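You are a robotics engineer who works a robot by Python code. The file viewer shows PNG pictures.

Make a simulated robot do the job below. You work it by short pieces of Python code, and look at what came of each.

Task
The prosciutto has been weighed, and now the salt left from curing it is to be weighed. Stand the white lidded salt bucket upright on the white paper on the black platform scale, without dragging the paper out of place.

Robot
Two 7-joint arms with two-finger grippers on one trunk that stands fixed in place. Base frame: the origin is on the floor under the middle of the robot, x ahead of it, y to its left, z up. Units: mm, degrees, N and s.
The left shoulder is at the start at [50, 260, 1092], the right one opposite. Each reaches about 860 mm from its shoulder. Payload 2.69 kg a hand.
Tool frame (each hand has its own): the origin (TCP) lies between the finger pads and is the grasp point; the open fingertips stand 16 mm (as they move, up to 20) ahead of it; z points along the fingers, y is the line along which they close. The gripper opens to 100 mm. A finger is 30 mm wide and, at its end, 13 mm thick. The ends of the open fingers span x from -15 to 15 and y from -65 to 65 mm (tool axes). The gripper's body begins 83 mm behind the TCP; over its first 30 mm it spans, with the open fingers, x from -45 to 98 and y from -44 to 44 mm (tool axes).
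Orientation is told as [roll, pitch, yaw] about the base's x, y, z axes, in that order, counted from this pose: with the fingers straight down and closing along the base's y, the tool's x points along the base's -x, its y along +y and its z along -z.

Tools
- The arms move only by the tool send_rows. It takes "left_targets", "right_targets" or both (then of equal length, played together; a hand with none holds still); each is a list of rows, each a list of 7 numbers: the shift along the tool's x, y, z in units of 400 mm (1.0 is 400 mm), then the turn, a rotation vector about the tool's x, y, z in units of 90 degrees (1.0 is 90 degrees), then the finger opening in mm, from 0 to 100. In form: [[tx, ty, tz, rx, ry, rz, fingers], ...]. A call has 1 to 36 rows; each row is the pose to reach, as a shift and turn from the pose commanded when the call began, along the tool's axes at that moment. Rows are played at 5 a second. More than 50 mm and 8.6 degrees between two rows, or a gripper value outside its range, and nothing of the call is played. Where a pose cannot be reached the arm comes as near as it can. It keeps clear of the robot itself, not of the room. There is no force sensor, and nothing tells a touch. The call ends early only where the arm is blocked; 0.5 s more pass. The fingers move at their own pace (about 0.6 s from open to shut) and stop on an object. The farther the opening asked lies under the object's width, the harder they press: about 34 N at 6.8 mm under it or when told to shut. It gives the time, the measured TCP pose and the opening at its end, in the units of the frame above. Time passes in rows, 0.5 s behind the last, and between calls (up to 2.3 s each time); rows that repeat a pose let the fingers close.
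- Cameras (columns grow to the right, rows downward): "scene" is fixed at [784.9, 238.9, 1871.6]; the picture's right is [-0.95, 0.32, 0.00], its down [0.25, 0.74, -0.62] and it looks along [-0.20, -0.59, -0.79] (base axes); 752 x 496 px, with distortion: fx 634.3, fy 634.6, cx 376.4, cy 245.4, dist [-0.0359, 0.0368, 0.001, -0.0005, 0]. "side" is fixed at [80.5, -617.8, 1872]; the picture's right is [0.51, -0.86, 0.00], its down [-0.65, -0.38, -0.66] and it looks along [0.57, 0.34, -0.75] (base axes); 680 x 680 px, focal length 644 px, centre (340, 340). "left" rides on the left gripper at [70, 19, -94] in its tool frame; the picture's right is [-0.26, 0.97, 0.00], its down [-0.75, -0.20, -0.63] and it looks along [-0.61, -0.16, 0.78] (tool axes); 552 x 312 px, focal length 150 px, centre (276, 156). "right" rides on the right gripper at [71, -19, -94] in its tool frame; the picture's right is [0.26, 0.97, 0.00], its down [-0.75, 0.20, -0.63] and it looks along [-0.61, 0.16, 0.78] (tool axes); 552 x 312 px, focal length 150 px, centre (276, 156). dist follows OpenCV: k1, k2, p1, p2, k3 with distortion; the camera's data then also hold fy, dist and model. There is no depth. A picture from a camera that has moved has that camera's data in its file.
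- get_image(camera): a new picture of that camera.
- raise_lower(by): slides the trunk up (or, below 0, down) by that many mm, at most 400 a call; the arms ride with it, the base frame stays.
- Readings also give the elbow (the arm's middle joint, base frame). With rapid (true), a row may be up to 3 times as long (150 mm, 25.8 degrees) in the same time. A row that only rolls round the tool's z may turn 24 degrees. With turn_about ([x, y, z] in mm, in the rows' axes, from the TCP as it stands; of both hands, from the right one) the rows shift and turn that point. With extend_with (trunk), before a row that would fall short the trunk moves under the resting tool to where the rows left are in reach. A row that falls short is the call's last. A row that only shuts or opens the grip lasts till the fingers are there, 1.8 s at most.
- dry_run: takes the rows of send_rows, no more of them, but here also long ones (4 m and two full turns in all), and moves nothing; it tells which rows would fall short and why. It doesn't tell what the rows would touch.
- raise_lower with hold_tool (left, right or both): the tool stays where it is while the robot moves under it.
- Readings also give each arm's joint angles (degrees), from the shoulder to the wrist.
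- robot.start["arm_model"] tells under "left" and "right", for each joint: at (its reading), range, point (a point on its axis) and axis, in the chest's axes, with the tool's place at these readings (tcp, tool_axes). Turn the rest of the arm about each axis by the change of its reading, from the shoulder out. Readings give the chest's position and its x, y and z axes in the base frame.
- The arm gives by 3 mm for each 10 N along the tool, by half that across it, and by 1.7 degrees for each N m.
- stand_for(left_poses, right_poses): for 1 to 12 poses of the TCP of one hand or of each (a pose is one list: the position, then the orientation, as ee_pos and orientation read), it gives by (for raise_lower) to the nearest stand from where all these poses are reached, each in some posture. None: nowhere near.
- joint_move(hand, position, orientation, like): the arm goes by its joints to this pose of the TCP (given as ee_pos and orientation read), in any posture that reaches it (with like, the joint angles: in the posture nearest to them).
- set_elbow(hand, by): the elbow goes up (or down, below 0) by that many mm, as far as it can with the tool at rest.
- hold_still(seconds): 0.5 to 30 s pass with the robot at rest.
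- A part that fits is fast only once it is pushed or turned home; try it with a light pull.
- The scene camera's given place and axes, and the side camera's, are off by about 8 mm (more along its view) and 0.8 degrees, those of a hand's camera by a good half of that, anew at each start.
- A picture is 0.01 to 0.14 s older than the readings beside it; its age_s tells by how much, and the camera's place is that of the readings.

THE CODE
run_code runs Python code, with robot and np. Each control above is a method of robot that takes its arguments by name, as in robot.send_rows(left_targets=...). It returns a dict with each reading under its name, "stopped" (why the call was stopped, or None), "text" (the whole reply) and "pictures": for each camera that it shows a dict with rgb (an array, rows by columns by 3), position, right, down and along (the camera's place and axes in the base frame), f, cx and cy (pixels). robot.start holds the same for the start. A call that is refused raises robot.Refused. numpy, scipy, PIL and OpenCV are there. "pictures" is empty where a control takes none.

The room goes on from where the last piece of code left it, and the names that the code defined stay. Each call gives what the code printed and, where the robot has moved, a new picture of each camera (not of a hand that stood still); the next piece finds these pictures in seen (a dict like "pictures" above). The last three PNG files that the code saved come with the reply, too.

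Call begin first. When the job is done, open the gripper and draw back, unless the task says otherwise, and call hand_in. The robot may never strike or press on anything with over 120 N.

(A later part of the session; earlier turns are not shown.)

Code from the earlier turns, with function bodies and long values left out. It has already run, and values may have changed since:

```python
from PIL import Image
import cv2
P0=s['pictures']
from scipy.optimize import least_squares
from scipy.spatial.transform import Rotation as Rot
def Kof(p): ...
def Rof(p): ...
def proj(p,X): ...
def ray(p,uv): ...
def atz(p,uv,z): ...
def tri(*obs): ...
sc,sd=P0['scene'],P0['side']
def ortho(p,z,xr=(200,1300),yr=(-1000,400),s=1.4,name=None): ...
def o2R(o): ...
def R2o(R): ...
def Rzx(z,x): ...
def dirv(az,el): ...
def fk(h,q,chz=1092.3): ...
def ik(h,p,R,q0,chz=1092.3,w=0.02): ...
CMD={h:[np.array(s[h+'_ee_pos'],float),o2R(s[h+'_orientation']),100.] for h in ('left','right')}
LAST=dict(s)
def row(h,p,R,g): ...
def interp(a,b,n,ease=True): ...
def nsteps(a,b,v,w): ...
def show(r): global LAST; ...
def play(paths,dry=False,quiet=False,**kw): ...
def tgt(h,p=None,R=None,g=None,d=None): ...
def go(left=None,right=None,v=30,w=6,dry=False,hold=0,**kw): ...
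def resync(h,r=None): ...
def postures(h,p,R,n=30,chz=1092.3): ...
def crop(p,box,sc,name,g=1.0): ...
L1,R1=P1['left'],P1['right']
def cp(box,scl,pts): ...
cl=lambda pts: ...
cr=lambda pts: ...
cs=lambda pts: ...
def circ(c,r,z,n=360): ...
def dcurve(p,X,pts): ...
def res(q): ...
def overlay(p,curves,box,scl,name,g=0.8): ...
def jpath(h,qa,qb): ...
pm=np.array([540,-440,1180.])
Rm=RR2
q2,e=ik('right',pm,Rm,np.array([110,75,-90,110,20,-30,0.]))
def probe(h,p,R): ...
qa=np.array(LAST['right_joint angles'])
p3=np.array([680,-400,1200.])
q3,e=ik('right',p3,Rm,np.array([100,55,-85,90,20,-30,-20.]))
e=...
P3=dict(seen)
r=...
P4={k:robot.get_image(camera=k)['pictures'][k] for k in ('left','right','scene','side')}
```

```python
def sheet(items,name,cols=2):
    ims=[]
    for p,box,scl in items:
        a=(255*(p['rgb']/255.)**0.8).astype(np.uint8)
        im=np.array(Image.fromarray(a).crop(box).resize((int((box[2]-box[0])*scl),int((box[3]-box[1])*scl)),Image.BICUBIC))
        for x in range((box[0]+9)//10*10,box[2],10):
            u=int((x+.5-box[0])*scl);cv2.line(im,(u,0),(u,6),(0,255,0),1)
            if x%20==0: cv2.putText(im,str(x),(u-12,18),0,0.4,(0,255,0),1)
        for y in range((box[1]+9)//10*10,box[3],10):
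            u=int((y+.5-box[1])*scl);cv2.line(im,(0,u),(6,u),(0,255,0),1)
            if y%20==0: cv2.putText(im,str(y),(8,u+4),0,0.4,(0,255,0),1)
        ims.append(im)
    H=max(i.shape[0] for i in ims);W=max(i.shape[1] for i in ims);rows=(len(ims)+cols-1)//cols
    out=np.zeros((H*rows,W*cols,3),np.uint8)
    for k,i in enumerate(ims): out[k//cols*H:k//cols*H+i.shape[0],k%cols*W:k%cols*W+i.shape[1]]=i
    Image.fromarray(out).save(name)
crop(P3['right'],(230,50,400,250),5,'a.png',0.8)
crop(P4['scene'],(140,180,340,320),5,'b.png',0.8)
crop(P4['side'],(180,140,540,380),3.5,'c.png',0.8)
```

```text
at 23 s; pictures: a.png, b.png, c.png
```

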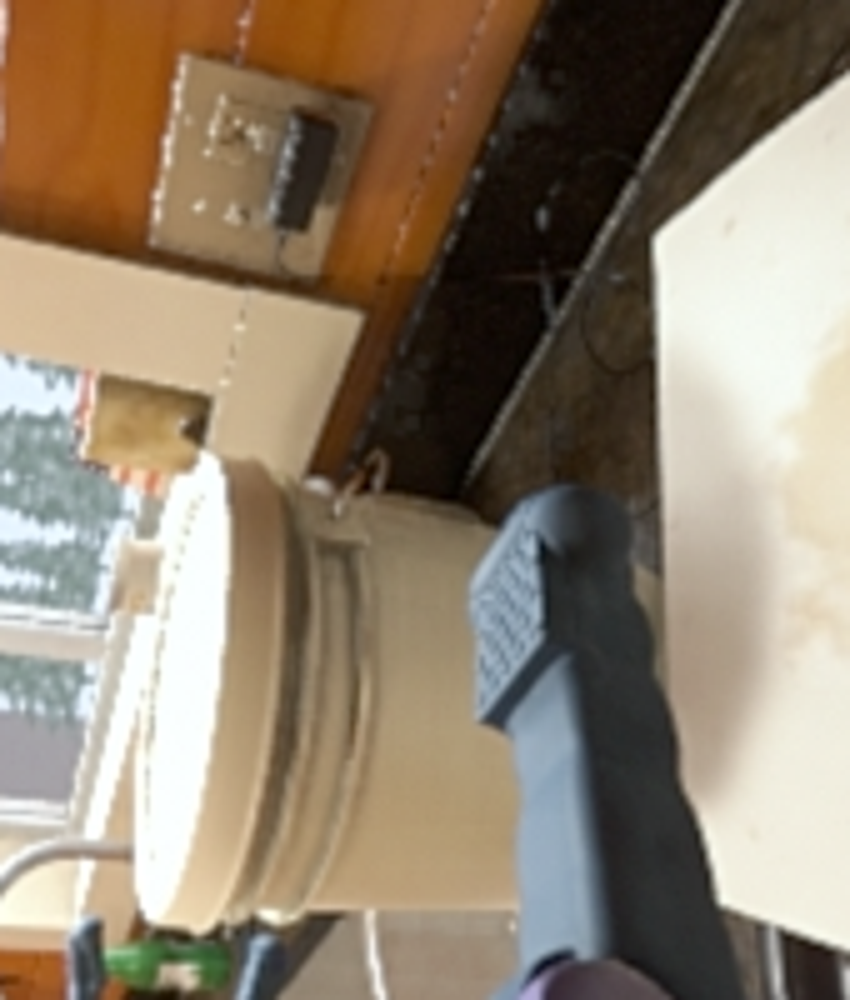

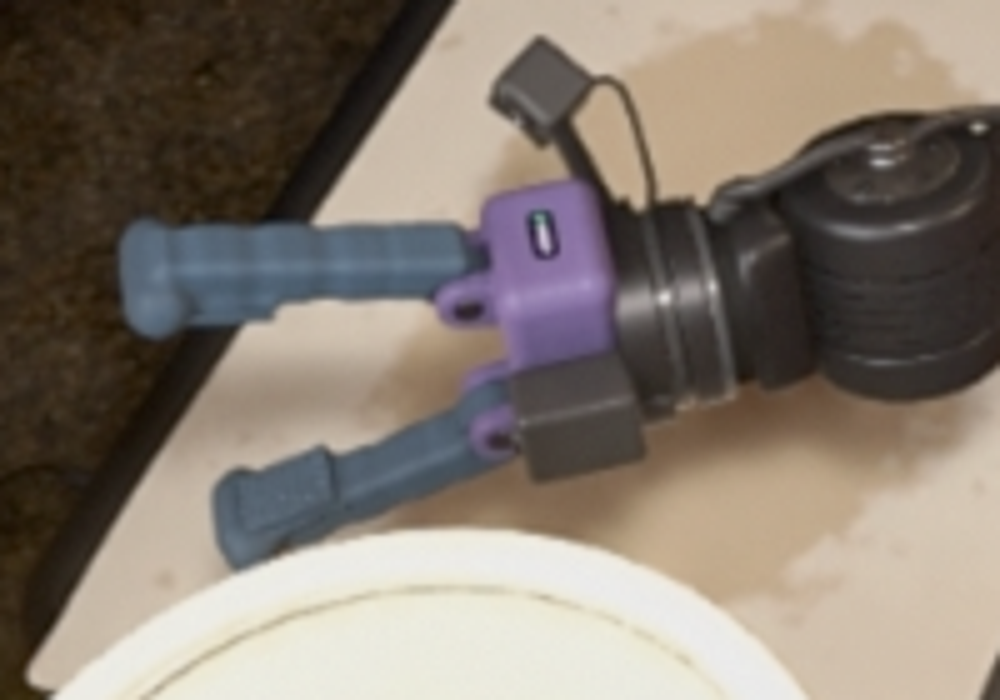

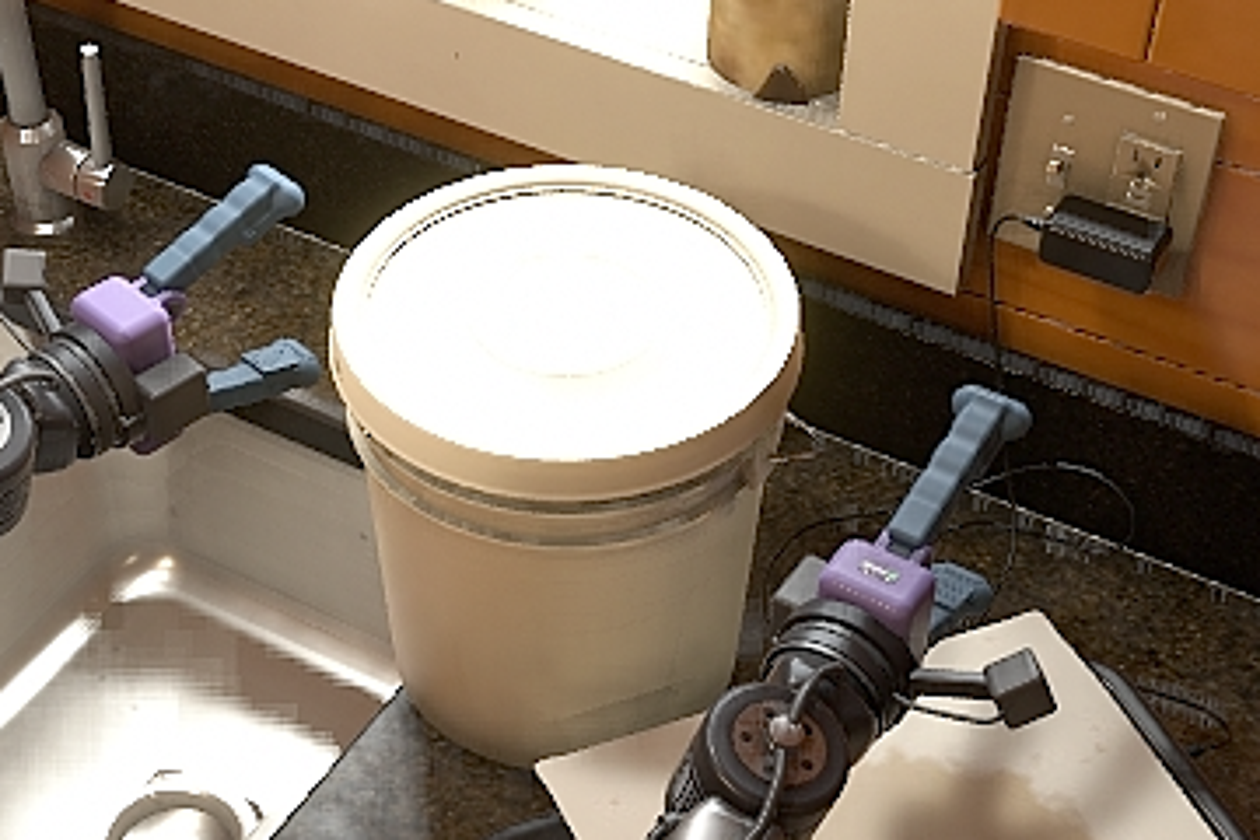

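```python
L4,R4,R3,L0,R0c=P4['left'],P4['right'],P3['right'],P0['left'],P0['right']
V={'L0':(L0,'left',(190,130),7),'L1':(L1,'left',(200,90),6),'L4':(L4,'left',(190,90),5.5),
   'R0':(R0c,'right',(200,150),7),'R1':(R1,'right',(215,120),7),'R3':(R3,'right',(230,50),5),'R4':(R4,'right',(200,100),5.5),
   'Sa':(sc,'scene',(60,250),3.5),'Sb':(sc,'scene',(50,400),4.5),'S4':(sc,'scene',(140,180),5),'S':(sc,'scene',(0.5,0.5),1),
   'D0':(sd,'side',(240,160),4.5),'D4':(sd,'side',(180,140),3.5),'D':(sd,'side',(0,0),2)}
PT={'Lbend':{'L1':(528,352),'L4':(700,538),'Sb':(885,337)},
'Rbend':{'R1':(367,258),'R4':(272,728),'R3':(338,510),'D4':(772,460)},
'Lfb':{'L1':(474,410),'L4':(632,615),'Sb':(922,312)},'Lft':{'L1':(575,393),'L4':(752,595),'Sb':(915,268)},'Lbb':{'L1':(471,343),'L4':(612,520),'Sb':(845,335)},
'Rfb':{'R1':(425,338),'R4':(338,838)},'Rft':{'R1':(312,320),'R4':(205,828)},
'notch':{'R1':(225,118),'R4':(213,365),'R3':(181,425),'D4':(783,65)},
'trim':{'R4':(485,208),'R3':(362,313),'D4':(955,294)},'pl1':{'R4':(138,100),'R3':(150,244),'D4':(1018,57)},'pl2':{'R3':(183,55),'D4':(1225,114)},
'pFL':{'R3':(653,240),'D4':(1042,610),'S4':(23,680),'R4':(977,130)},'pNL':{'D4':(533,763),'R3':(722,906),'L0':(310,232),'R0':(416,242)},
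'pFR':{'S':(259,142),'D':(1243,1024)},'pNR':{'S':(398.5,177),'D':(893,1171)},
'spot':{'S':(375,406),'D0':(185,1037),'L0':(376,43),'R0':(541,116)},
'pump':{'L1':(465,160),'L4':(522,205),'Sb':(145,305),'R4':(328,525)},
'cab':{'S':(192,77),'D':(934,292)}}
def uvof(k,xy): return np.array(xy,float)/V[k][3]+np.array(V[k][2])-0.5
def ncam(p,uv): return Rof(p)@ray(p,uv)
CAMS=['left','right','scene','side']
def corr(p,cam,cq):
    d=cq[CAMS.index(cam)];R=Rof(p);q=dict(p)
    R2=Rot.from_rotvec(np.radians(d[3:])).as_matrix()@R
    q['position']=np.array(p['position'])+R.T@d[:3];q['right'],q['down'],q['along']=R2;return q
names=list(PT);X0=np.array([tri(*[(V[k][0],uvof(k,xy)) for k,xy in PT[n].items()])[0] for n in names])
OBS=[(i,k,ncam(V[k][0],uvof(k,xy))) for i,n in enumerate(names) for k,xy in PT[n].items()]
pose4={h:(np.array(LAST[h+'_ee_pos']),o2R(LAST[h+'_orientation'])) for h in ('left','right')}
TIP=[('right',-1,'S4',(148,278)),('right',1,'S4',(240,520)),('right',-1,'D4',(991,409)),('left',1,'D4',(275,187)),('left',-1,'D4',(303,364))]
TIP=[(h,sg,k,ncam(V[k][0],uvof(k,xy))) for h,sg,k,xy in TIP]
def NN(k,pts): return (k,np.array([ncam(V[k][0],uvof(k,xy)) for xy in pts]))
# circles: 0 lid top,1 lid bottom,2 rib1,3 rib2,4 base
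CIR=[(0,NN('Sa',[(600,126),(750,165),(865,290),(400,740),(300,675),(240,580),(215,470),(240,350),(320,240),(450,155)])),
(0,NN('D0',[(460,122),(600,140),(710,205),(720,400),(610,475),(460,500),(310,475),(200,410),(210,215),(320,145)])),
(1,NN('D0',[(460,556),(300,522),(620,522)])),(3,NN('D0',[(460,613),(300,577),(620,577)])),
(4,NN('D0',[(290,855),(350,882),(400,892)])),(4,NN('L0',[(400,197),(470,188),(540,198)])),(4,NN('R0',[(470,217),(520,225)]))]
EDG=[(0,NN('L1',[(745,420),(785,620),(810,800)])),(0,NN('R1',[(160,310),(125,520),(95,720)])),
(1,NN('L1',[(620,290),(650,450),(690,680),(720,880)])),(1,NN('R1',[(255,360),(228,570),(190,780)])),
(2,NN('L1',[(585,470),(615,660),(650,840)])),(2,NN('R1',[(300,560),(262,770)])),
(3,NN('L1',[(488,470),(515,670),(555,850)])),(3,NN('R1',[(410,520),(385,700),(350,850)])),(3,NN('L4',[(655,680),(690,850),(712,950)]))]
TAN=[(1,NN('L1',[(608,204),(732,967)])),(1,NN('R1',[(265,175),(145,1022)])),(1,NN('L4',[(715,305)])),(1,NN('R4',[(185,480)])),(1,NN('D0',[(153,355),(764,350)])),
(2,NN('L1',[(563,228),(675,950)])),(2,NN('R1',[(313,198),(208,1001)])),(3,NN('L1',[(490,245),(592,950)])),(3,NN('R1',[(305,995)])),(3,NN('L4',[(593,345)])),(3,NN('R4',[(316,540)]))]
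WAL=[NN('L1',[(135,350),(300,310),(460,272),(150,921),(350,921),(540,925)]),NN('R1',[(480,250),(750,300),(340,973),(740,947)]),NN('L4',[(205,466),(400,418),(575,372)]),NN('R4',[(380,578),(720,638)]),
NN('D0',[(206,570),(240,760),(706,570),(672,770)]),NN('R3',[(330,911),(510,907)])]
def unpack(x):
    return x[:24].reshape(4,6),x[24:24+3*len(names)].reshape(-1,3),x[24+3*len(names):]
def bares(x,verbose=False):
    cq,X,b=unpack(x);C={k:corr(V[k][0],V[k][1],cq) for k in V};r={}
    r['prior']=np.r_[(cq[:2]/[3,3,3,.4,.4,.4]).ravel(),(cq[2:]/[7,7,10,.7,.7,.7]).ravel(),(b[-2]-58)/2,(b[-1]-9)/2]
    def pe(k,P,n):
        c=Rof(C[k])@(P-C[k]['position']);f=V[k][0]['f'];sig=np.hypot(0.7,0.8*f/c[2] if f<200 else 0)
        return (c[:2]/c[2]-n[:2]/n[2])*f/sig
    r['pts']=np.concatenate([pe(k,X[i],n) for i,k,n in OBS])
    r['tip']=np.concatenate([pe(k,pose4[h][0]+pose4[h][1]@[0,sg*b[-2],b[-1]],n)*.7 for h,sg,k,n in TIP])
    c=b[:2];rz=b[2:12].reshape(5,2);rw=b[12]
    o=[]
    for i,(k,n) in CIR:
        v=n@Rof(C[k]);P=C[k]['position']+v*((rz[i,1]-C[k]['position'][2])/v[:,2])[:,None];o+=list((np.linalg.norm(P[:,:2]-c,axis=1)-rz[i,0])/(2 if V[k][0]['f']>200 else 5))
    r['cir']=np.array(o);o=[]
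    def hz(k,n):
        v=n@Rof(C[k]);v=v/np.linalg.norm(v[:,:2],axis=1)[:,None];d=c-C[k]['position'][:2];t=v[:,:2]@d
        return v,t,np.abs(v[:,0]*d[1]-v[:,1]*d[0])
    for i,(k,n) in EDG:
        v,t,dd=hz(k,n);t=t-np.sqrt(np.maximum(rz[i,0]**2-dd**2,1));o+=list((C[k]['position'][2]+v[:,2]*t-rz[i,1])/1.5)
    r['edg']=np.array(o);o=[]
    for i,(k,n) in TAN: v,t,dd=hz(k,n);o+=list((dd-rz[i,0])/1.2)
    r['tan']=np.array(o);o=[]
    for k,n in WAL:
        v,t,dd=hz(k,n);z=C[k]['position'][2]+v[:,2]*t;o+=list((dd-(rz[4,0]+(rw-rz[4,0])*(z-rz[4,1])/(1100-rz[4,1])))/1.2)
    r['wal']=np.array(o)
    r['base']=np.array([(rz[4,1]-X[names.index('spot'),2])/2])
    if verbose:
        for k in r: print(k,r[k].round(1))
    return np.concatenate(list(r.values()))
x0=np.r_[np.zeros(24),X0.ravel(),[848,-171,116,1158,119,1137,114,1125,114,1102,95,912,107,58,9]]
o=least_squares(bares,x0,loss='soft_l1',x_scale=1.0,max_nfev=40)
CQ,XP,B=unpack(o.x);bares(o.x,True);print(CQ.round(1));print(B.round(1))
for n,x in zip(names,XP): print(n,x.round(1))
```

```text
prior [-0.5  1.4  0.9 -0.2 -0.7 -0.6 -0.3 -0.7 -1.1  0.3  0.4 -1.4 -1.2 -0.
  0.7  0.2 -1.7  0.6  0.1  1.  -1.1 -0.4  0.1  0.3  1.  -0.6]
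pts [-0.4 -1.2  0.1  0.2  0.1 -0.3  0.1  0.2  1.   1.5 -0.6  0.   4.  -1.3
 -0.3 -0.2  0.2  0.1 -0.  -0.1 -0.5  1.4  1.1  1.3 -2.1  0.9 -0.3  0.2
  0.3  0.1 -0.2  0.1 -0.8 -0.1  0.6  0.1  0.4  0.1 -0.3 -0.1 -0.9 -0.4
  1.1 -0.1 -0.5  2.1  0.2  0.1 -0.1  0.1  0.2  1.   0.5 -0.   0.  -0.
 -0.2  1.4  0.5  0.1 -0.1  0.2  0.1  0.1  0.  -0.  -2.1 -1.4 -0.2 -0.2
  1.1 -0.4 -0.6  2.8 -8.5 -1.1 -0.3  0.2 -0.3 -0.9  0.1  0.1  0.1 -0.1
  0.1  0.1  0.1 -0.  -0.  -0.3  0.1  0.2  1.1  0.4  0.9 -0.4  0.5 -4.8
  0.7  0.5  0.4  0.1  2.5 -0.7 -0.3 -0.3 -0.4  0.3]
tip [ 0.1  0.3 -0.   0.5  0.8  0.   1.3  0.3 -1.3 -0.7]
cir [ 0.3 -0.5 -1.   3.3  1.5 -0.3 -0.1  0.3  0.2  0.5 -0.4  1.2  0.6 -0.6
 -0.1 -0.3 -0.3  0.3 -2.1 -0.9  1.3 -0.1  0.2  0.1 -0.8 -0.4  1.5 -0.3
 -1.6  1.1  0.2  0.1  0.1  0.3]
edg [ 0.2  0.4  0.1  0.1 -0.3 -0.7 -0.2  0.4  0.6  0.2 -0.2 -0.4  0.3 -0.1
  0.1  0.5 -0.7  0.2 -0.1  0.2  0.7 -1.  -0.3  0.8 -0.4 -0.3 -0.2]
tan [-0.3 -0.  -2.2 -0.1 -0.5  5.3 -0.   0.3  0.   0.5 -1.8  0.5 -0.1  0.4
 -0.2  0.6 -0. ]
wal [ 0.2  0.2 -0.   0.3 -0.   0.6 -1.1  0.9  1.5 -0.6 -0.  -0.4  0.1 -1.4
 -0.1  1.8 -0.2  1.  -0.1 -1.  -2.6]
base [-0.]
[[ -1.5   4.3   2.6  -0.1  -0.3  -0.2]
 [ -0.9  -2.2  -3.2   0.1   0.2  -0.6]
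 [ -8.4  -0.2   6.7   0.1  -1.2   0.4]
 [  0.8   7.3 -10.7  -0.3   0.1   0.2]]
[ 841.  -168.7  116.4 1163.3  119.6 1141.6  114.5 1127.1  113.8 1104.3
   98.9  914.2  107.4   60.     7.8]
Lbend [ 840.1  -43.8 1117.6]
Rbend [ 841.2 -293.2 1117.3]
Lfb [ 830.6  -52.7 1102. ]
Lft [ 830.4  -55.4 1126. ]
Lbb [ 851.4  -53.3 1101.7]
Rfb [ 829.1 -281.5 1101.8]
Rft [ 828.6 -282.4 1128. ]
notch [1088.4 -164.2 1160.5]
trim [1079.8 -289.3 1055.4]
pl1 [1092.  -298.1 1207.7]
pl2 [1097.4 -409.8 1208. ]
pFL [ 954.1 -406.9  969.9]
pNL [ 711.5 -225.2  966.5]
pFR [ 682.4 -761.3  963.5]
pNR [ 442.9 -578.3  962.6]
spot [ 636.7 -159.7  914.2]
pump [1030.1 -127.4 1086.5]
cab [ 785.8 -387.9 1419.8]
at 23 s; pictures: none, as the robot has not moved
```

```python
def CC(p,cam): return corr(p,cam,CQ)
C0=B[:2].copy()
wire={'L4':[(650,492),(600,447),(550,400),(510,362),(470,345),(445,350),(440,385)],'Sb':[(830,367),(770,400),(715,428),(640,412),(560,368),(510,310),(478,265),(462,255)],'R4':[(320,675),(370,610),(420,555),(455,525),(450,578)],'R1':[(430,208),(470,176),(497,178),(508,215)],'D4':[(815,455)]}
def plane(th):
    out={}
    n=np.array([-np.sin(th),0,np.cos(th)]);u=np.array([np.cos(th),0,np.sin(th)]);o0=np.array([840.7,-168.5,1117.5])
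    for k,pts in wire.items():
        p=CC(V[k][0],V[k][1]);l=[]
        for xy in pts:
            v=ray(p,uvof(k,xy));X=p['position']+v*((o0-p['position'])@n)/(v@n);l.append(((X-o0)@u,abs(X[1]-o0[1])))
        out[k]=np.round(l).astype(int).tolist()
    return out
for th in (-25,-30,-35):
    print(th,plane(np.radians(th)))
scC,sdC=CC(sc,'scene'),CC(sd,'side')
print('nozzle',tri((scC,uvof('Sb',(315,248))),(CC(L4,'left'),uvof('L4',(525,290)))))
print('grip end',tri((scC,uvof('Sb',(462,255))),(CC(L4,'left'),uvof('L4',(440,385)))))
a=ortho(sdC,965,xr=(400,1020),yr=(-820,-130),s=0.7,name='a.png');a=ortho(scC,965,xr=(400,1020),yr=(-820,-130),s=0.7,name='b.png')
```

```text
-25 {'L4': [[17, 116], [38, 105], [65, 92], [93, 79], [143, 34], [214, 46], [325, 212]], 'Sb': [[17, 125], [36, 126], [53, 126], [74, 112], [97, 90], [109, 67], [118, 50], [122, 45]], 'R4': [[19, 119], [52, 100], [112, 55], [208, 29], [393, 295]], 'R1': [[55, 107], [104, 90], [170, 51], [258, 24]], 'D4': [[21, 135]]}
-30 {'L4': [[15, 122], [31, 118], [51, 115], [69, 112], [97, 91], [130, 56], [170, 11]], 'Sb': [[18, 125], [38, 124], [57, 124], [79, 109], [103, 86], [117, 62], [126, 45], [131, 39]], 'R4': [[14, 128], [34, 127], [63, 115], [96, 96], [134, 26]], 'R1': [[38, 119], [69, 114], [104, 94], [144, 55]], 'D4': [[28, 132]]}
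-35 {'L4': [[13, 126], [27, 127], [42, 129], [55, 132], [74, 121], [94, 100], [116, 61]], 'Sb': [[19, 124], [41, 123], [61, 121], [86, 105], [112, 81], [127, 56], [137, 38], [143, 32]], 'R4': [[11, 134], [25, 139], [44, 139], [63, 133], [81, 92]], 'R1': [[30, 126], [51, 126], [75, 114], [100, 86]], 'D4': [[44, 128]]}
nozzle (array([ 987.2, -130.6, 1081.5]), [0.9, 0.9])
grip end (array([ 955.2, -133.4, 1044.3]), [0.9, 0.9])
at 23 s; pictures: a.png, b.png
```

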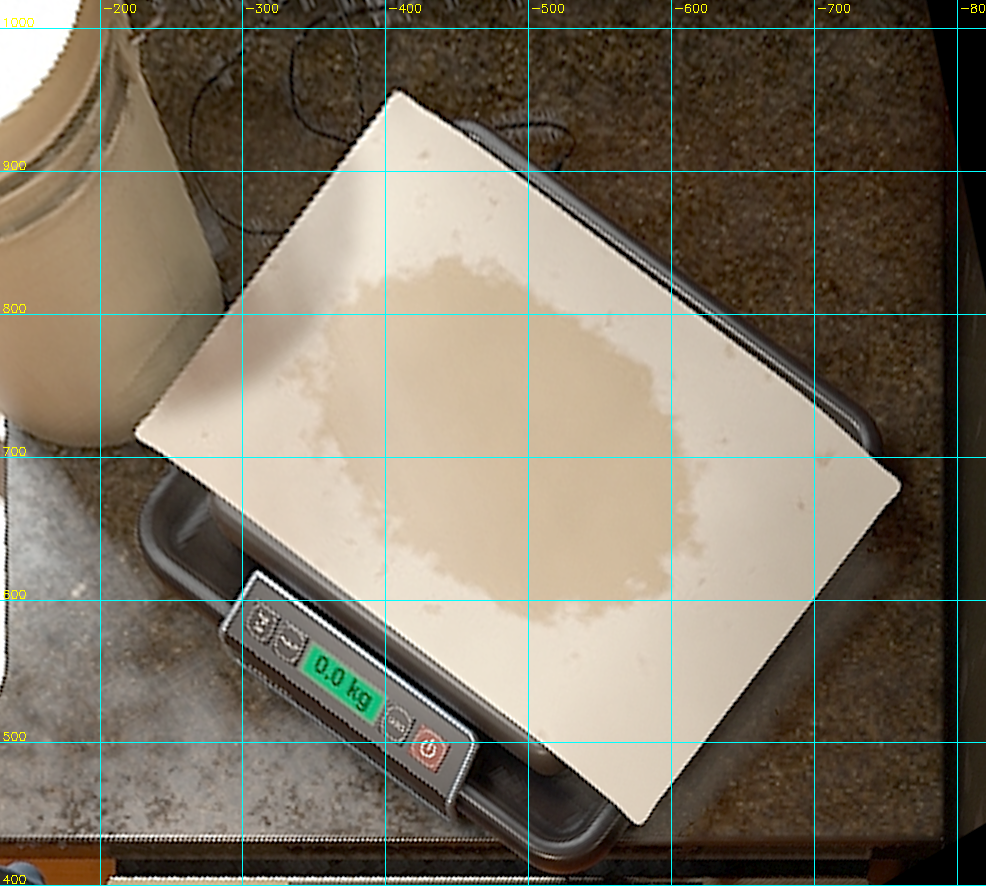

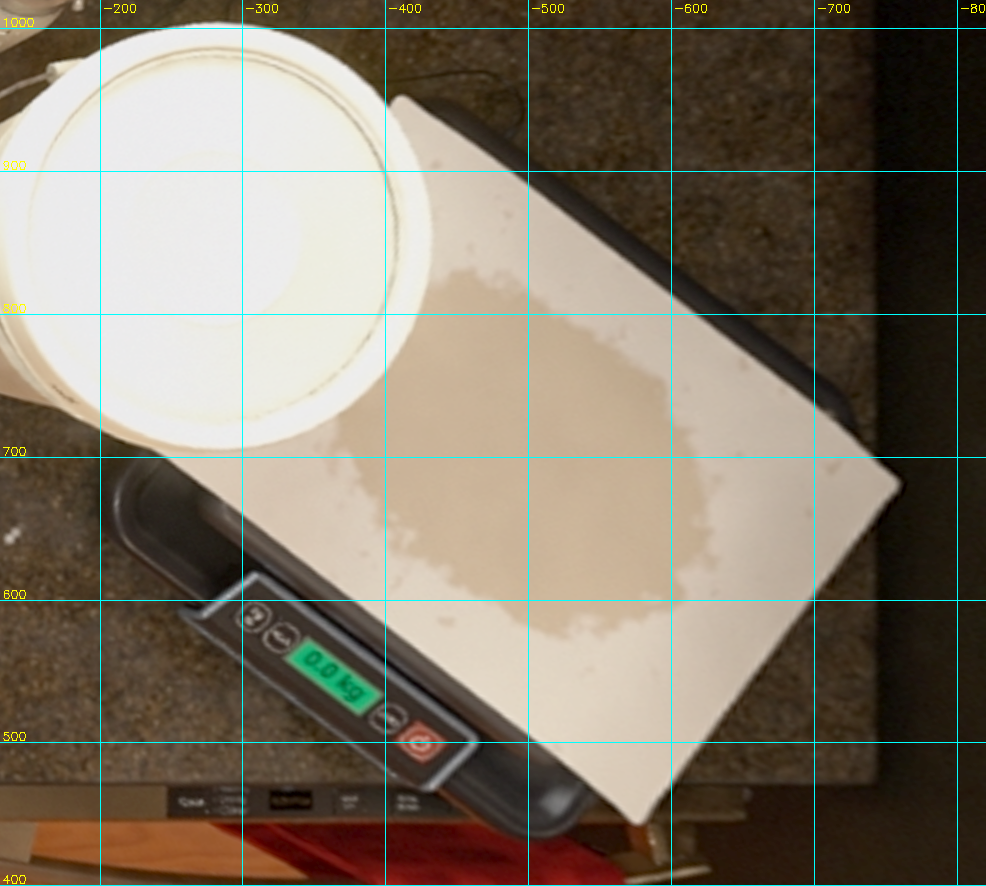

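```python
RT=Rzx(dirv(0,0),[0,0,1])
r=go(right=tgt('right',[850,-410,1100],RT),quiet=True)
r=go(right=tgt('right',[878,-372,1050],RT),v=20)
# bucket and bail model
HC=np.array([840.7,-168.5,1117.5])
prof=np.array([(0,124.5),(25,124.5),(50,124.5),(60,122),(70,117),(82,109),(95,97),(107,84),(118,67),(127,50),(134,35),(137,0)])
def bail(th,c=HC,yaw=0):
    pr=np.r_[prof,prof[::-1][1:]*[1,-1]];t=np.linspace(0,len(pr)-1,100);pr=np.stack([np.interp(t,np.arange(len(pr)),pr[:,i]) for i in (0,1)],1)
    th=np.radians(th);X=np.stack([pr[:,0]*np.cos(th),pr[:,1],pr[:,0]*np.sin(th)],1)
    return X@Rot.from_euler('z',yaw,degrees=True).as_matrix().T+c
def bcur(c=None,dz=0):
    c=C0 if c is None else c
    return [circ(c,B[2+2*i],B[3+2*i]+dz,150) for i in (0,1,3,4)]
def pics(*ks): return {k:CC(robot.get_image(camera=k)['pictures'][k],k) for k in ks}
def tips(h):
    p=np.array(LAST[h+'_ee_pos']);R=o2R(LAST[h+'_orientation']);g=LAST[h+'_opening']/2+8.5
    return np.array([p+R@[x,sg*g,9.5] for sg in (-1,1) for x in (-15,0,15)])
Q=pics('right','side')
overlay(Q['right'],bcur()+[bail(-32),tips('right')],(60,40,330,280),4,'a.png')
overlay(Q['side'],[bail(-32),tips('right')],(360,230,490,360),7,'b.png')
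```

```text
t 27.6 stopped None chest [1.0, 1.2, 1095.5]
  left [851.0, 22.7, 1090.8] err [1.  2.7 0.8] [0.  0.1 0. ] open 99.9 q [96.5, -0.5, -112.2, 36.5, 1.5, -20.6, 21.7] elb [379.4, 240.2, 1125.9]
  right [878.2, -372.7, 1050.7] err [ 0.2 -0.7  0.7] [0.1 0.2 0. ] open 100.0 q [88.6, 26.2, -99.8, 32.8, -38.1, -9.0, -43.3] elb [355.8, -386.3, 1083.7]
at 28 s; pictures: scene, right, side, a.png, b.png
```

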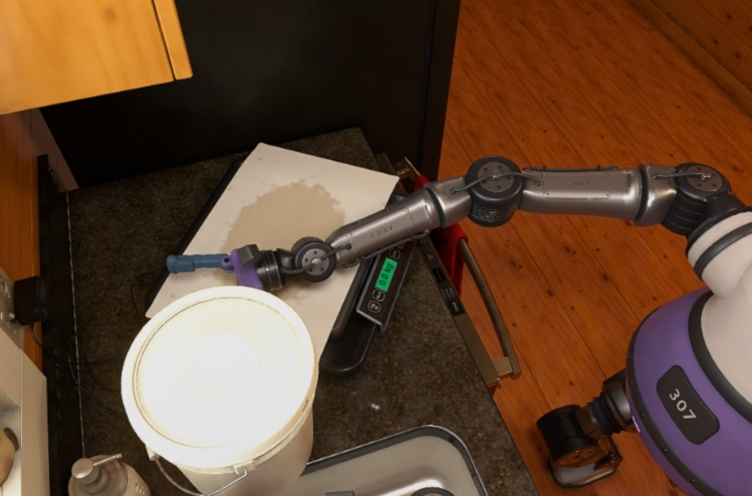

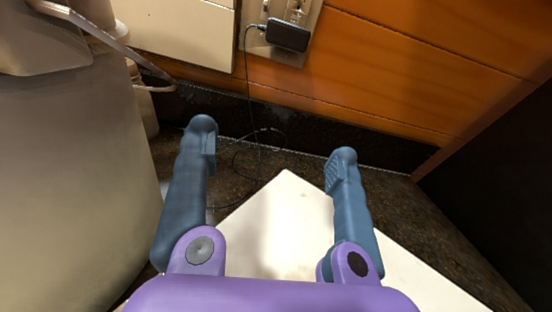

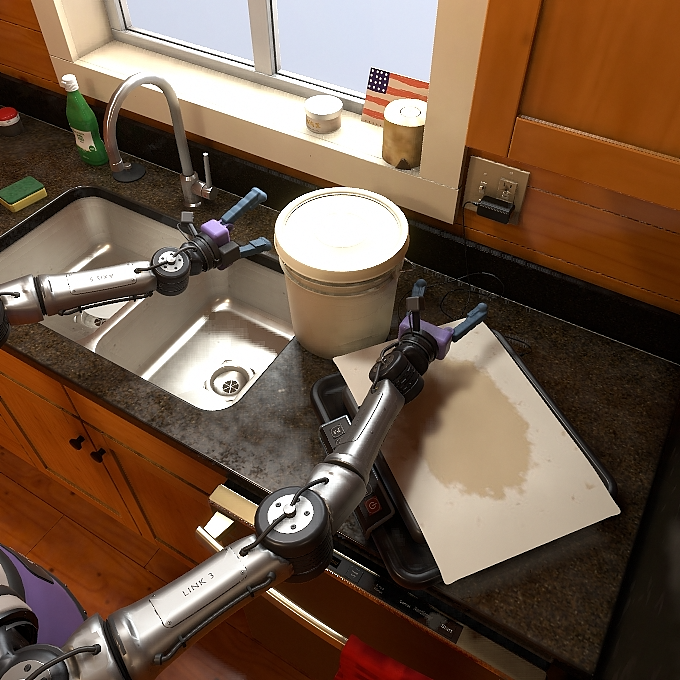

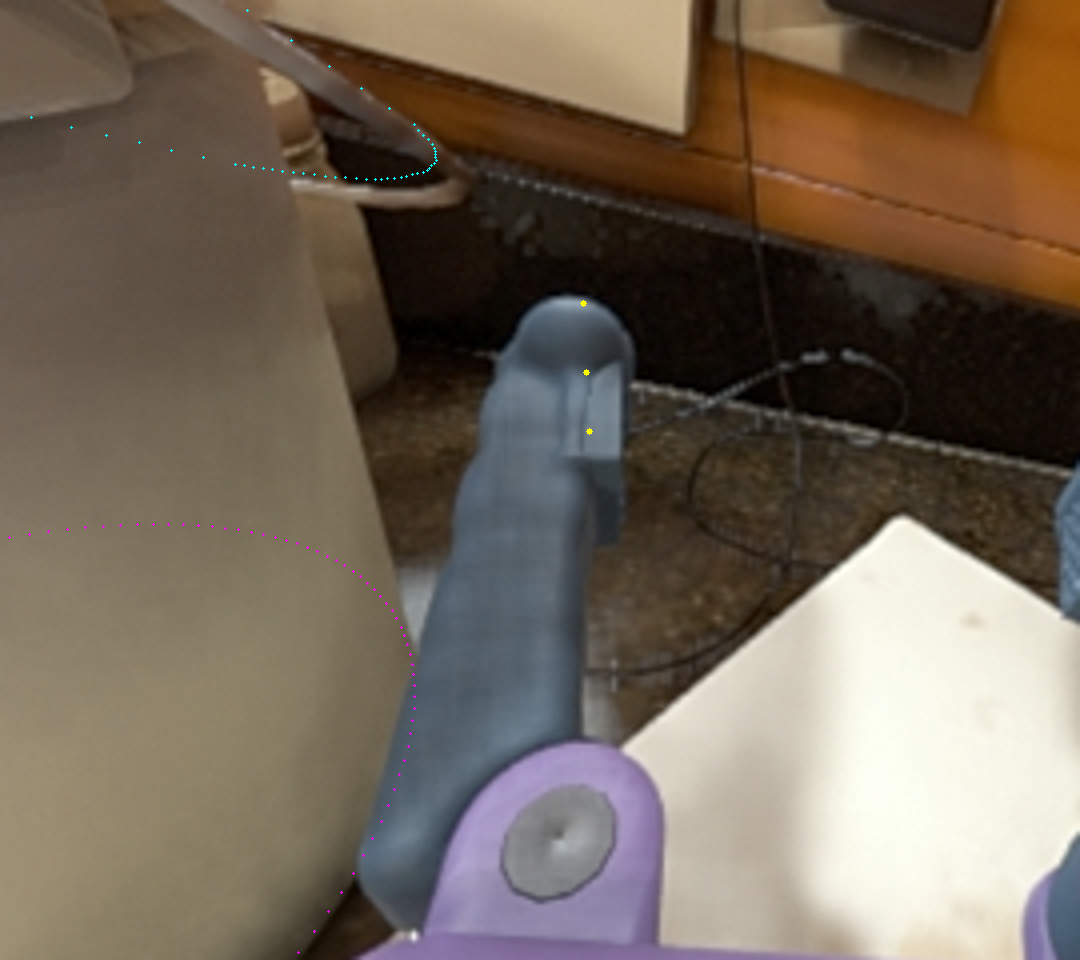

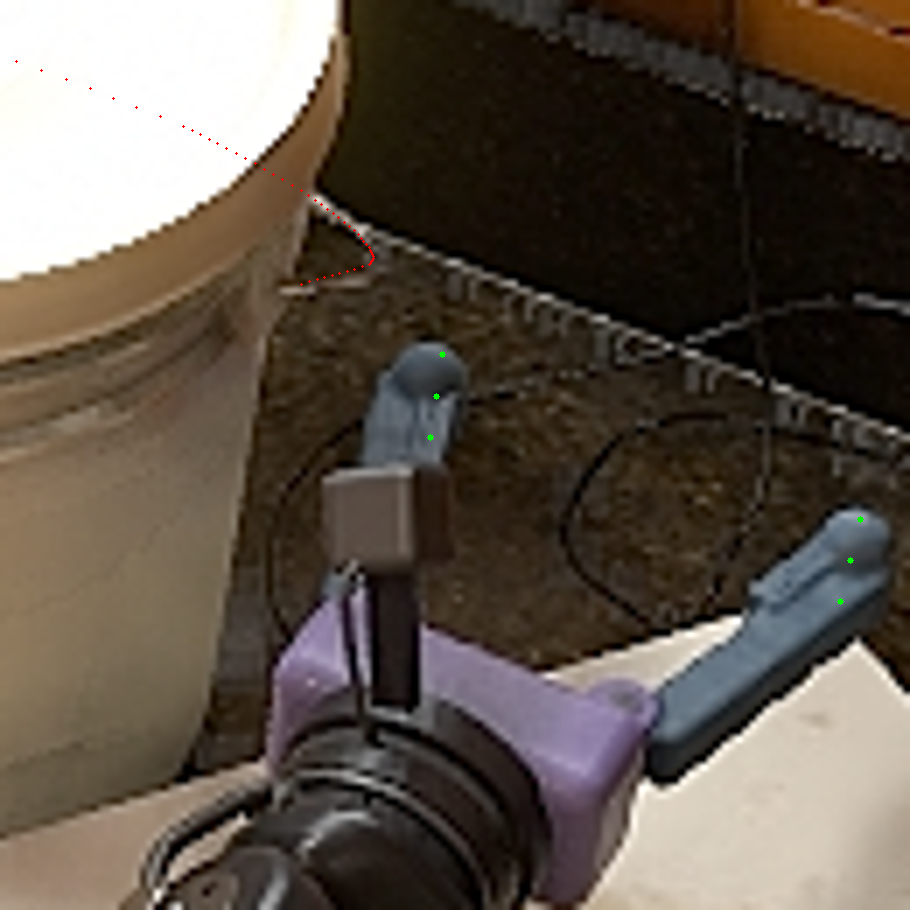

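```python
r=go(right=tgt('right',[880,-350.5,1050],RT),v=8,quiet=True)
r=go(right=tgt('right',[880,-350.5,1078],RT),v=4)
Q=pics('right','side','scene','left')
overlay(Q['right'],bcur()+[bail(-32),tips('right')],(100,20,330,240),4,'a.png')
overlay(Q['scene'],bcur()+[bail(-32)],(50,280,350,496),3.5,'b.png')
overlay(Q['left'],bcur()+[bail(-32)],(190,90,370,280),5,'c.png')
```

```text
t 30.3 stopped None chest [1.2, 1.3, 1095.5]
  left [851.2, 22.8, 1090.4] err [1.2 2.8 0.4] [0.  0.1 0. ] open 99.9 q [96.5, -0.5, -112.1, 36.5, 1.5, -20.6, 21.7] elb [379.4, 240.2, 1125.9]
  right [880.9, -350.4, 1077.8] err [ 0.9  0.1 -0.2] [0.  0.3 0. ] open 100.0 q [94.7, 24.4, -111.2, 34.9, -20.9, -11.1, -50.2] elb [360.8, -380.9, 1114.8]
at 30 s; pictures: scene, right, side, a.png, b.png, c.png
```

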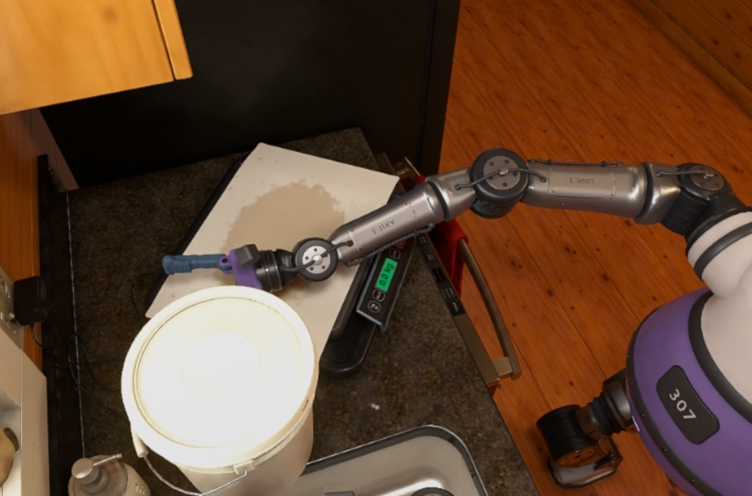

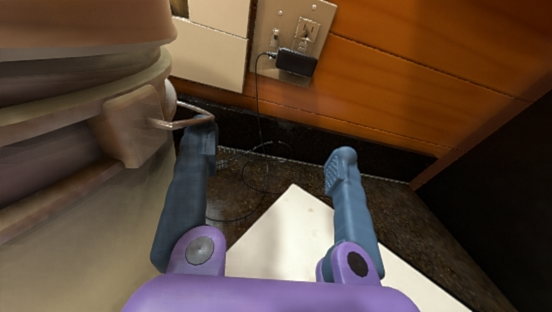

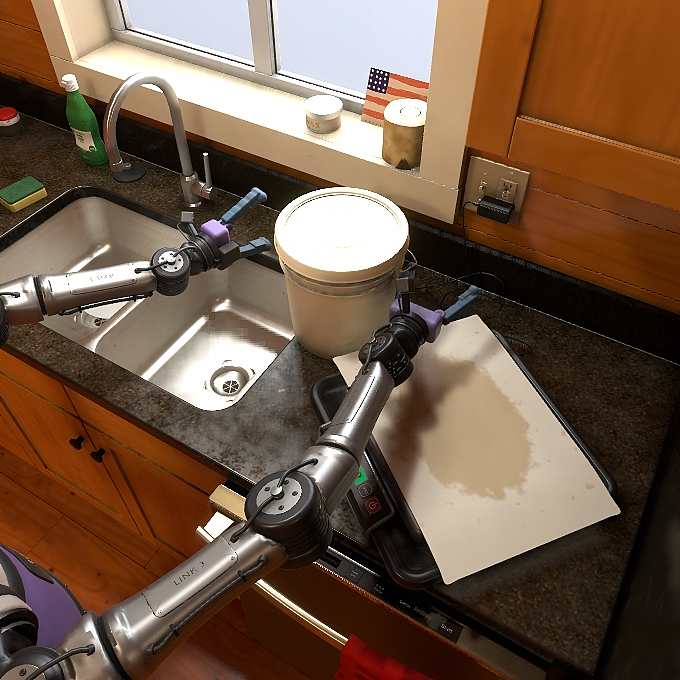

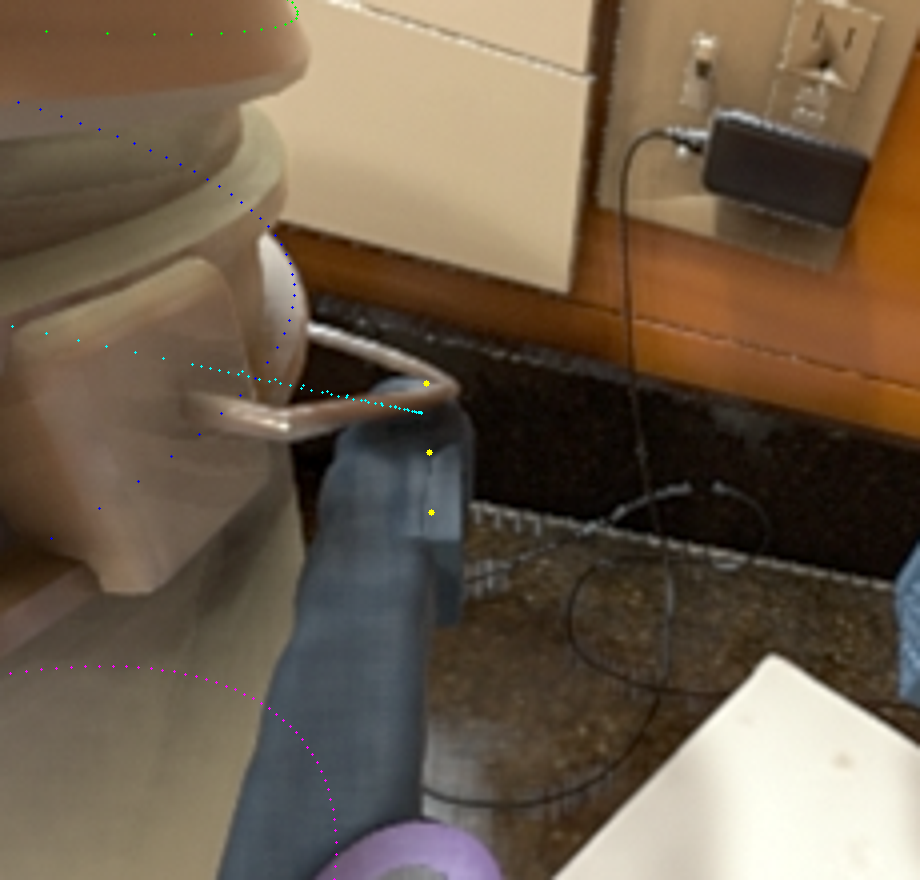

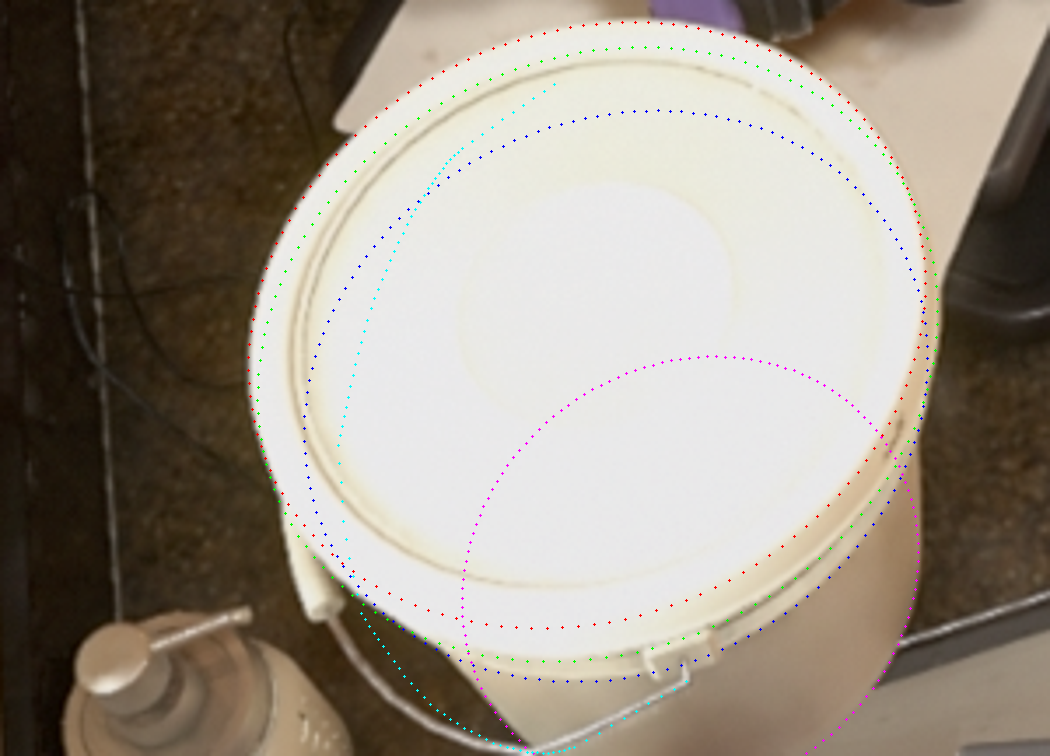

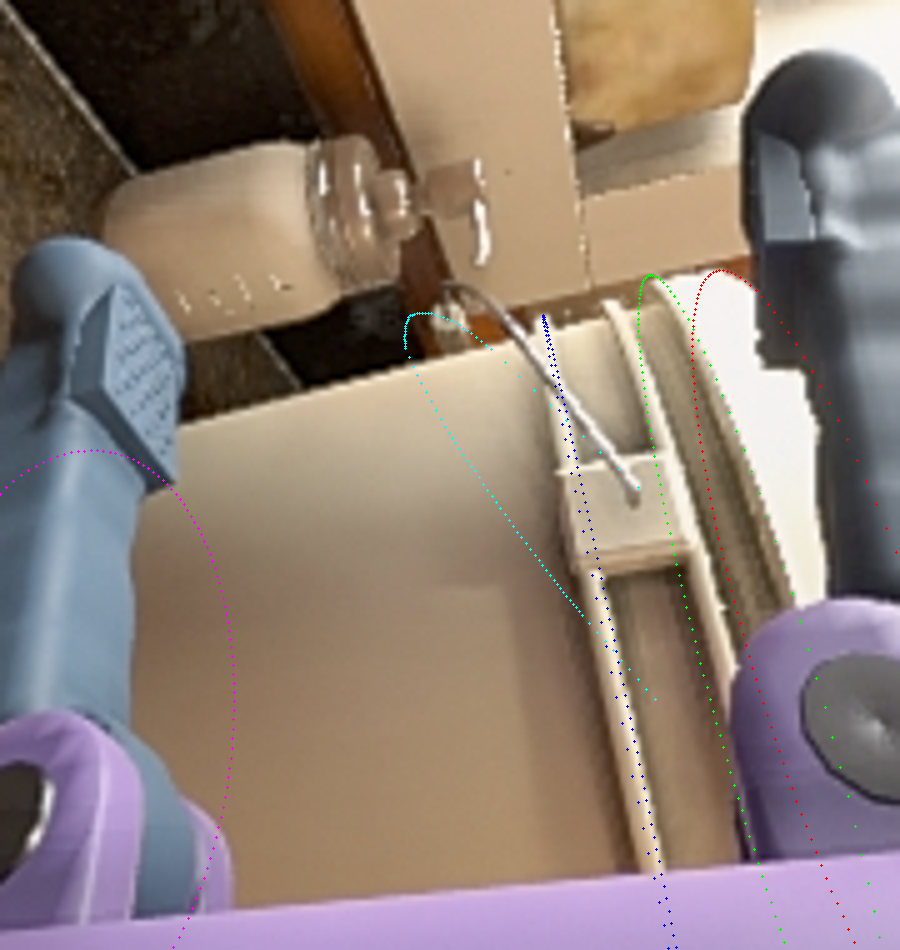

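```python
R5=robot.get_image(camera='right')['pictures']['right']
V['R5']=(R5,'right',(100,20),4)
for n,xy in {'Rbend':(288,428),'Rfb':(135,592),'Rft':(12,345),'trim':(572,290),'pFL':(775,652)}.items():
    OBS.append((names.index(n),'R5',ncam(R5,uvof('R5',xy))))
TAN+=[(1,NN('R5',[(309,60)])),(2,NN('R5',[(288,190)]))]
WAL+=[NN('R5',[(296,480),(303,560),(243,125)])]
EDG+=[(1,NN('R5',[(100,103),(220,92)]))]
# fingertip capsule centre as the hand camera sees it (mid of the two ends)
x1=np.r_[CQ.ravel(),XP.ravel(),B]
o=least_squares(bares,x1,loss='soft_l1',x_scale=1.0,max_nfev=40)
CQ,XP,B=unpack(o.x);bares(o.x,True);print(CQ.round(1));print(B.round(1))
for n,x in zip(names,XP): print(n,x.round(1))
C0=B[:2].copy();HC=(XP[0]+XP[1])/2;print(HC)
Q=pics('right')
overlay(Q['right'],bcur()+[bail(-22,HC),tips('right')],(100,20,330,240),4,'a.png')
```

```text
prior [-0.6  1.2  0.8 -0.  -0.8 -0.6  0.1 -1.9 -1.8  0.9  0.6 -1.6 -1.1 -0.3
  0.5  0.3 -1.6  0.5  0.   1.  -1.3 -0.4  0.   0.2  1.  -0.3]
pts [-0.3 -1.2  0.   0.2  0.2 -0.3  0.3  0.4  1.3  1.9 -0.4 -0.1  5.2 -0.3
 -0.2 -0.1  0.2  0.  -0.  -0.1 -0.4  1.4  1.   1.2 -2.1  0.9 -0.2  0.3
  0.3  0.  -0.1  0.1 -0.8 -0.6  0.5  0.   0.6 -0.1 -0.2  0.1 -0.9 -0.4
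  1.2 -0.  -0.6  2.   0.2  0.1 -0.2  0.1  0.1  0.8  0.7  0.   0.1  0.2
 -0.3  1.3  0.7  0.1 -0.1  0.3  0.2  0.1  0.1 -0.1 -1.6 -1.4 -0.6 -0.3
  0.7 -0.  -0.6  2.7 -9.3 -1.1 -0.3  0.2 -0.4 -0.9  0.2  0.1  0.1 -0.1
  0.3  0.1  0.2 -0.1 -0.  -0.4  0.1  0.1  1.1  0.3  0.7 -0.3  0.6 -4.9
  0.6  0.4  0.4  0.1  2.5 -0.8 -0.4 -0.3 -0.5  0.4  0.  -0.8 -0.2  0.2
 -0.  -0.2 -0.1  0.   0.2  0.5]
tip [ 0.2  0.8  0.1  0.8  0.1 -0.3  1.1  0.3 -1.5 -0.8]
cir [ 0.2 -0.5 -0.9  3.5  1.7 -0.2 -0.1  0.3  0.1  0.3 -0.5  1.1  0.6 -0.5
  0.  -0.2 -0.2  0.4 -2.1 -1.   1.3 -0.1  0.2  0.  -0.9 -0.5  1.5 -0.3
 -1.7  1.   0.2  0.1  0.   0.2]
edg [ 0.2  0.4  0.2  0.2 -0.2 -0.5 -0.3  0.3  0.6  0.2 -0.3 -0.4  0.4 -0.2
  0.1  0.4 -0.8  0.3 -0.1  0.1  0.6 -1.1 -0.4  0.8 -0.4 -0.3 -0.1  0.2
  0.1]
tan [-0.1  0.  -1.5  0.1 -0.5  5.7 -0.1  0.2  0.2  0.5 -1.1  0.7 -0.   0.3
 -0.1  0.5  0.  -0.4 -0.5]
wal [ 0.3  0.2 -0.2  0.3 -0.2  0.3 -0.8  1.2  1.3 -0.4 -0.1 -0.5 -0.2 -1.6
 -0.2  1.5 -0.2  0.7 -0.  -1.2 -2.5  0.7  0.   0.3]
base [0.1]
[[ -1.7   3.6   2.4  -0.   -0.3  -0.3]
 [  0.2  -5.6  -5.3   0.4   0.3  -0.6]
 [ -7.6  -1.8   5.    0.2  -1.1   0.4]
 [  0.1   7.3 -13.4  -0.3   0.    0.1]]
[ 841.6 -169.5  116.6 1163.4  119.9 1141.6  114.9 1127.1  114.4 1104.2
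   99.1  913.4  108.2   60.     8.4]
Lbend [ 840.7  -43.9 1117.6]
Rbend [ 840.8 -296.4 1117. ]
Lfb [ 831.2  -52.8 1102. ]
Lft [ 830.9  -55.5 1126. ]
Lbb [ 852.   -53.4 1101.6]
Rfb [ 828.4 -286.2 1102.2]
Rft [ 827.7 -287.  1128. ]
notch [1089.2 -165.7 1160.7]
trim [1080.7 -291.2 1055.1]
pl1 [1092.9 -300.  1207.8]
pl2 [1098.9 -411.6 1207.6]
pFL [ 955.9 -408.8  968.4]
pNL [ 712.  -225.7  965.6]
pFR [ 682.7 -763.7  961.7]
pNR [ 442.4 -579.6  961. ]
spot [ 637.  -159.9  913.2]
pump [1031.3 -127.9 1086.4]
cab [ 785.8 -389.  1420.5]
[ 840.76010811 -170.15400505 1117.29044195]
at 30 s; pictures: a.png
```

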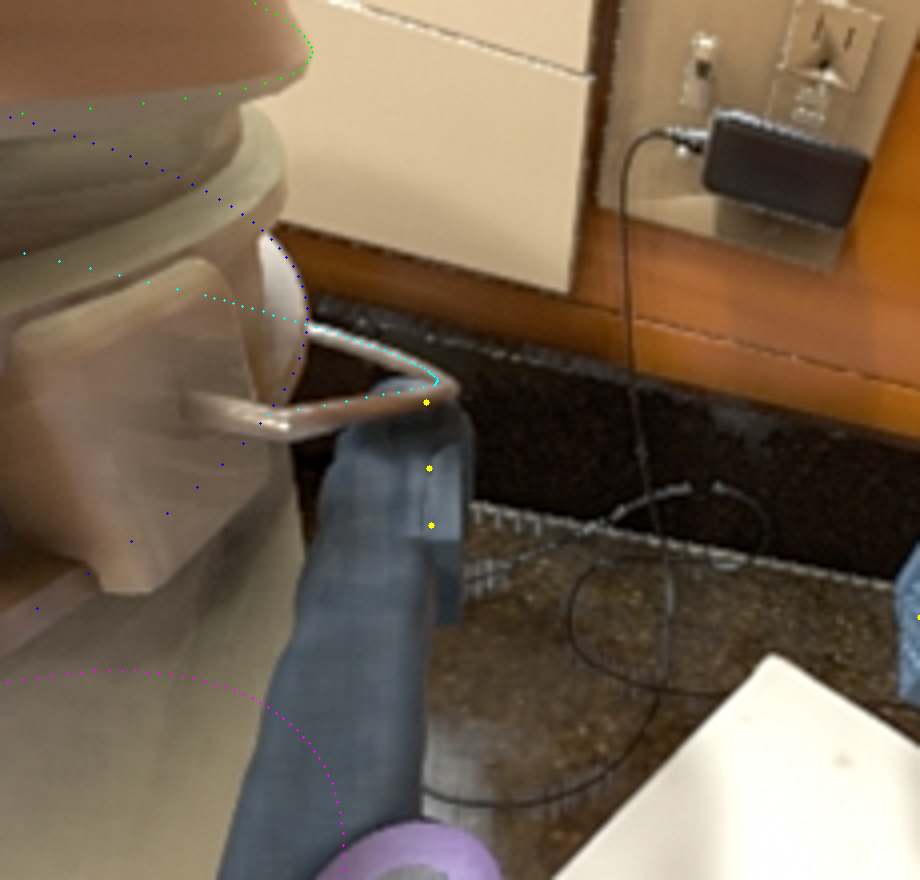

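```python
prof[:,1]*=126.3/124.5; prof[2,0]=56; prof[3,0]=65;prof[4,0]=74
CMD['left'][0]=CMD['left'][0]+[0.5,2.7,0.6]   # the commanded pose sits this far from my first (noisy) reading
RLc=Rzx(dirv(-27,0),dirv(63,0))
r=go(left=tgt('left',[780,20,1215],Rzx(dirv(-20,0),dirv(70,0)),0),quiet=True)
r=go(left=tgt('left',[798,-70,1203],RLc,0),v=15,quiet=True)
r=go(right=tgt('right',[880,-354,1085],RT),v=4,quiet=True)
r=go(right=tgt('right',[880,-354.5,1120],RT),v=4)
Q=pics('right','side','scene','left')
overlay(Q['right'],bcur()+[bail(20,HC),tips('right')],(60,20,330,240),4,'a.png')
overlay(Q['scene'],[bail(20,HC),bail(104,HC),tips('left')],(50,250,400,496),3,'b.png')
```

```text
t 36.6 stopped None chest [-1.2, -0.1, 1096.5]
  left [798.5, -69.5, 1201.9] err [ 0.5  0.5 -1.1] [0.  0.2 0.3] open 0.0 q [110.8, -4.3, -118.1, 42.2, 24.6, -13.9, 11.4] elb [359.1, 217.5, 1204.7]
  right [881.7, -354.7, 1120.0] err [ 1.7 -0.2  0. ] [ 0.   0.2 -0.1] open 100.0 q [100.1, 23.6, -118.5, 34.1, -11.9, -8.7, -52.3] elb [355.7, -374.0, 1142.1]
at 37 s; pictures: scene, right, left, side, a.png, b.png
```

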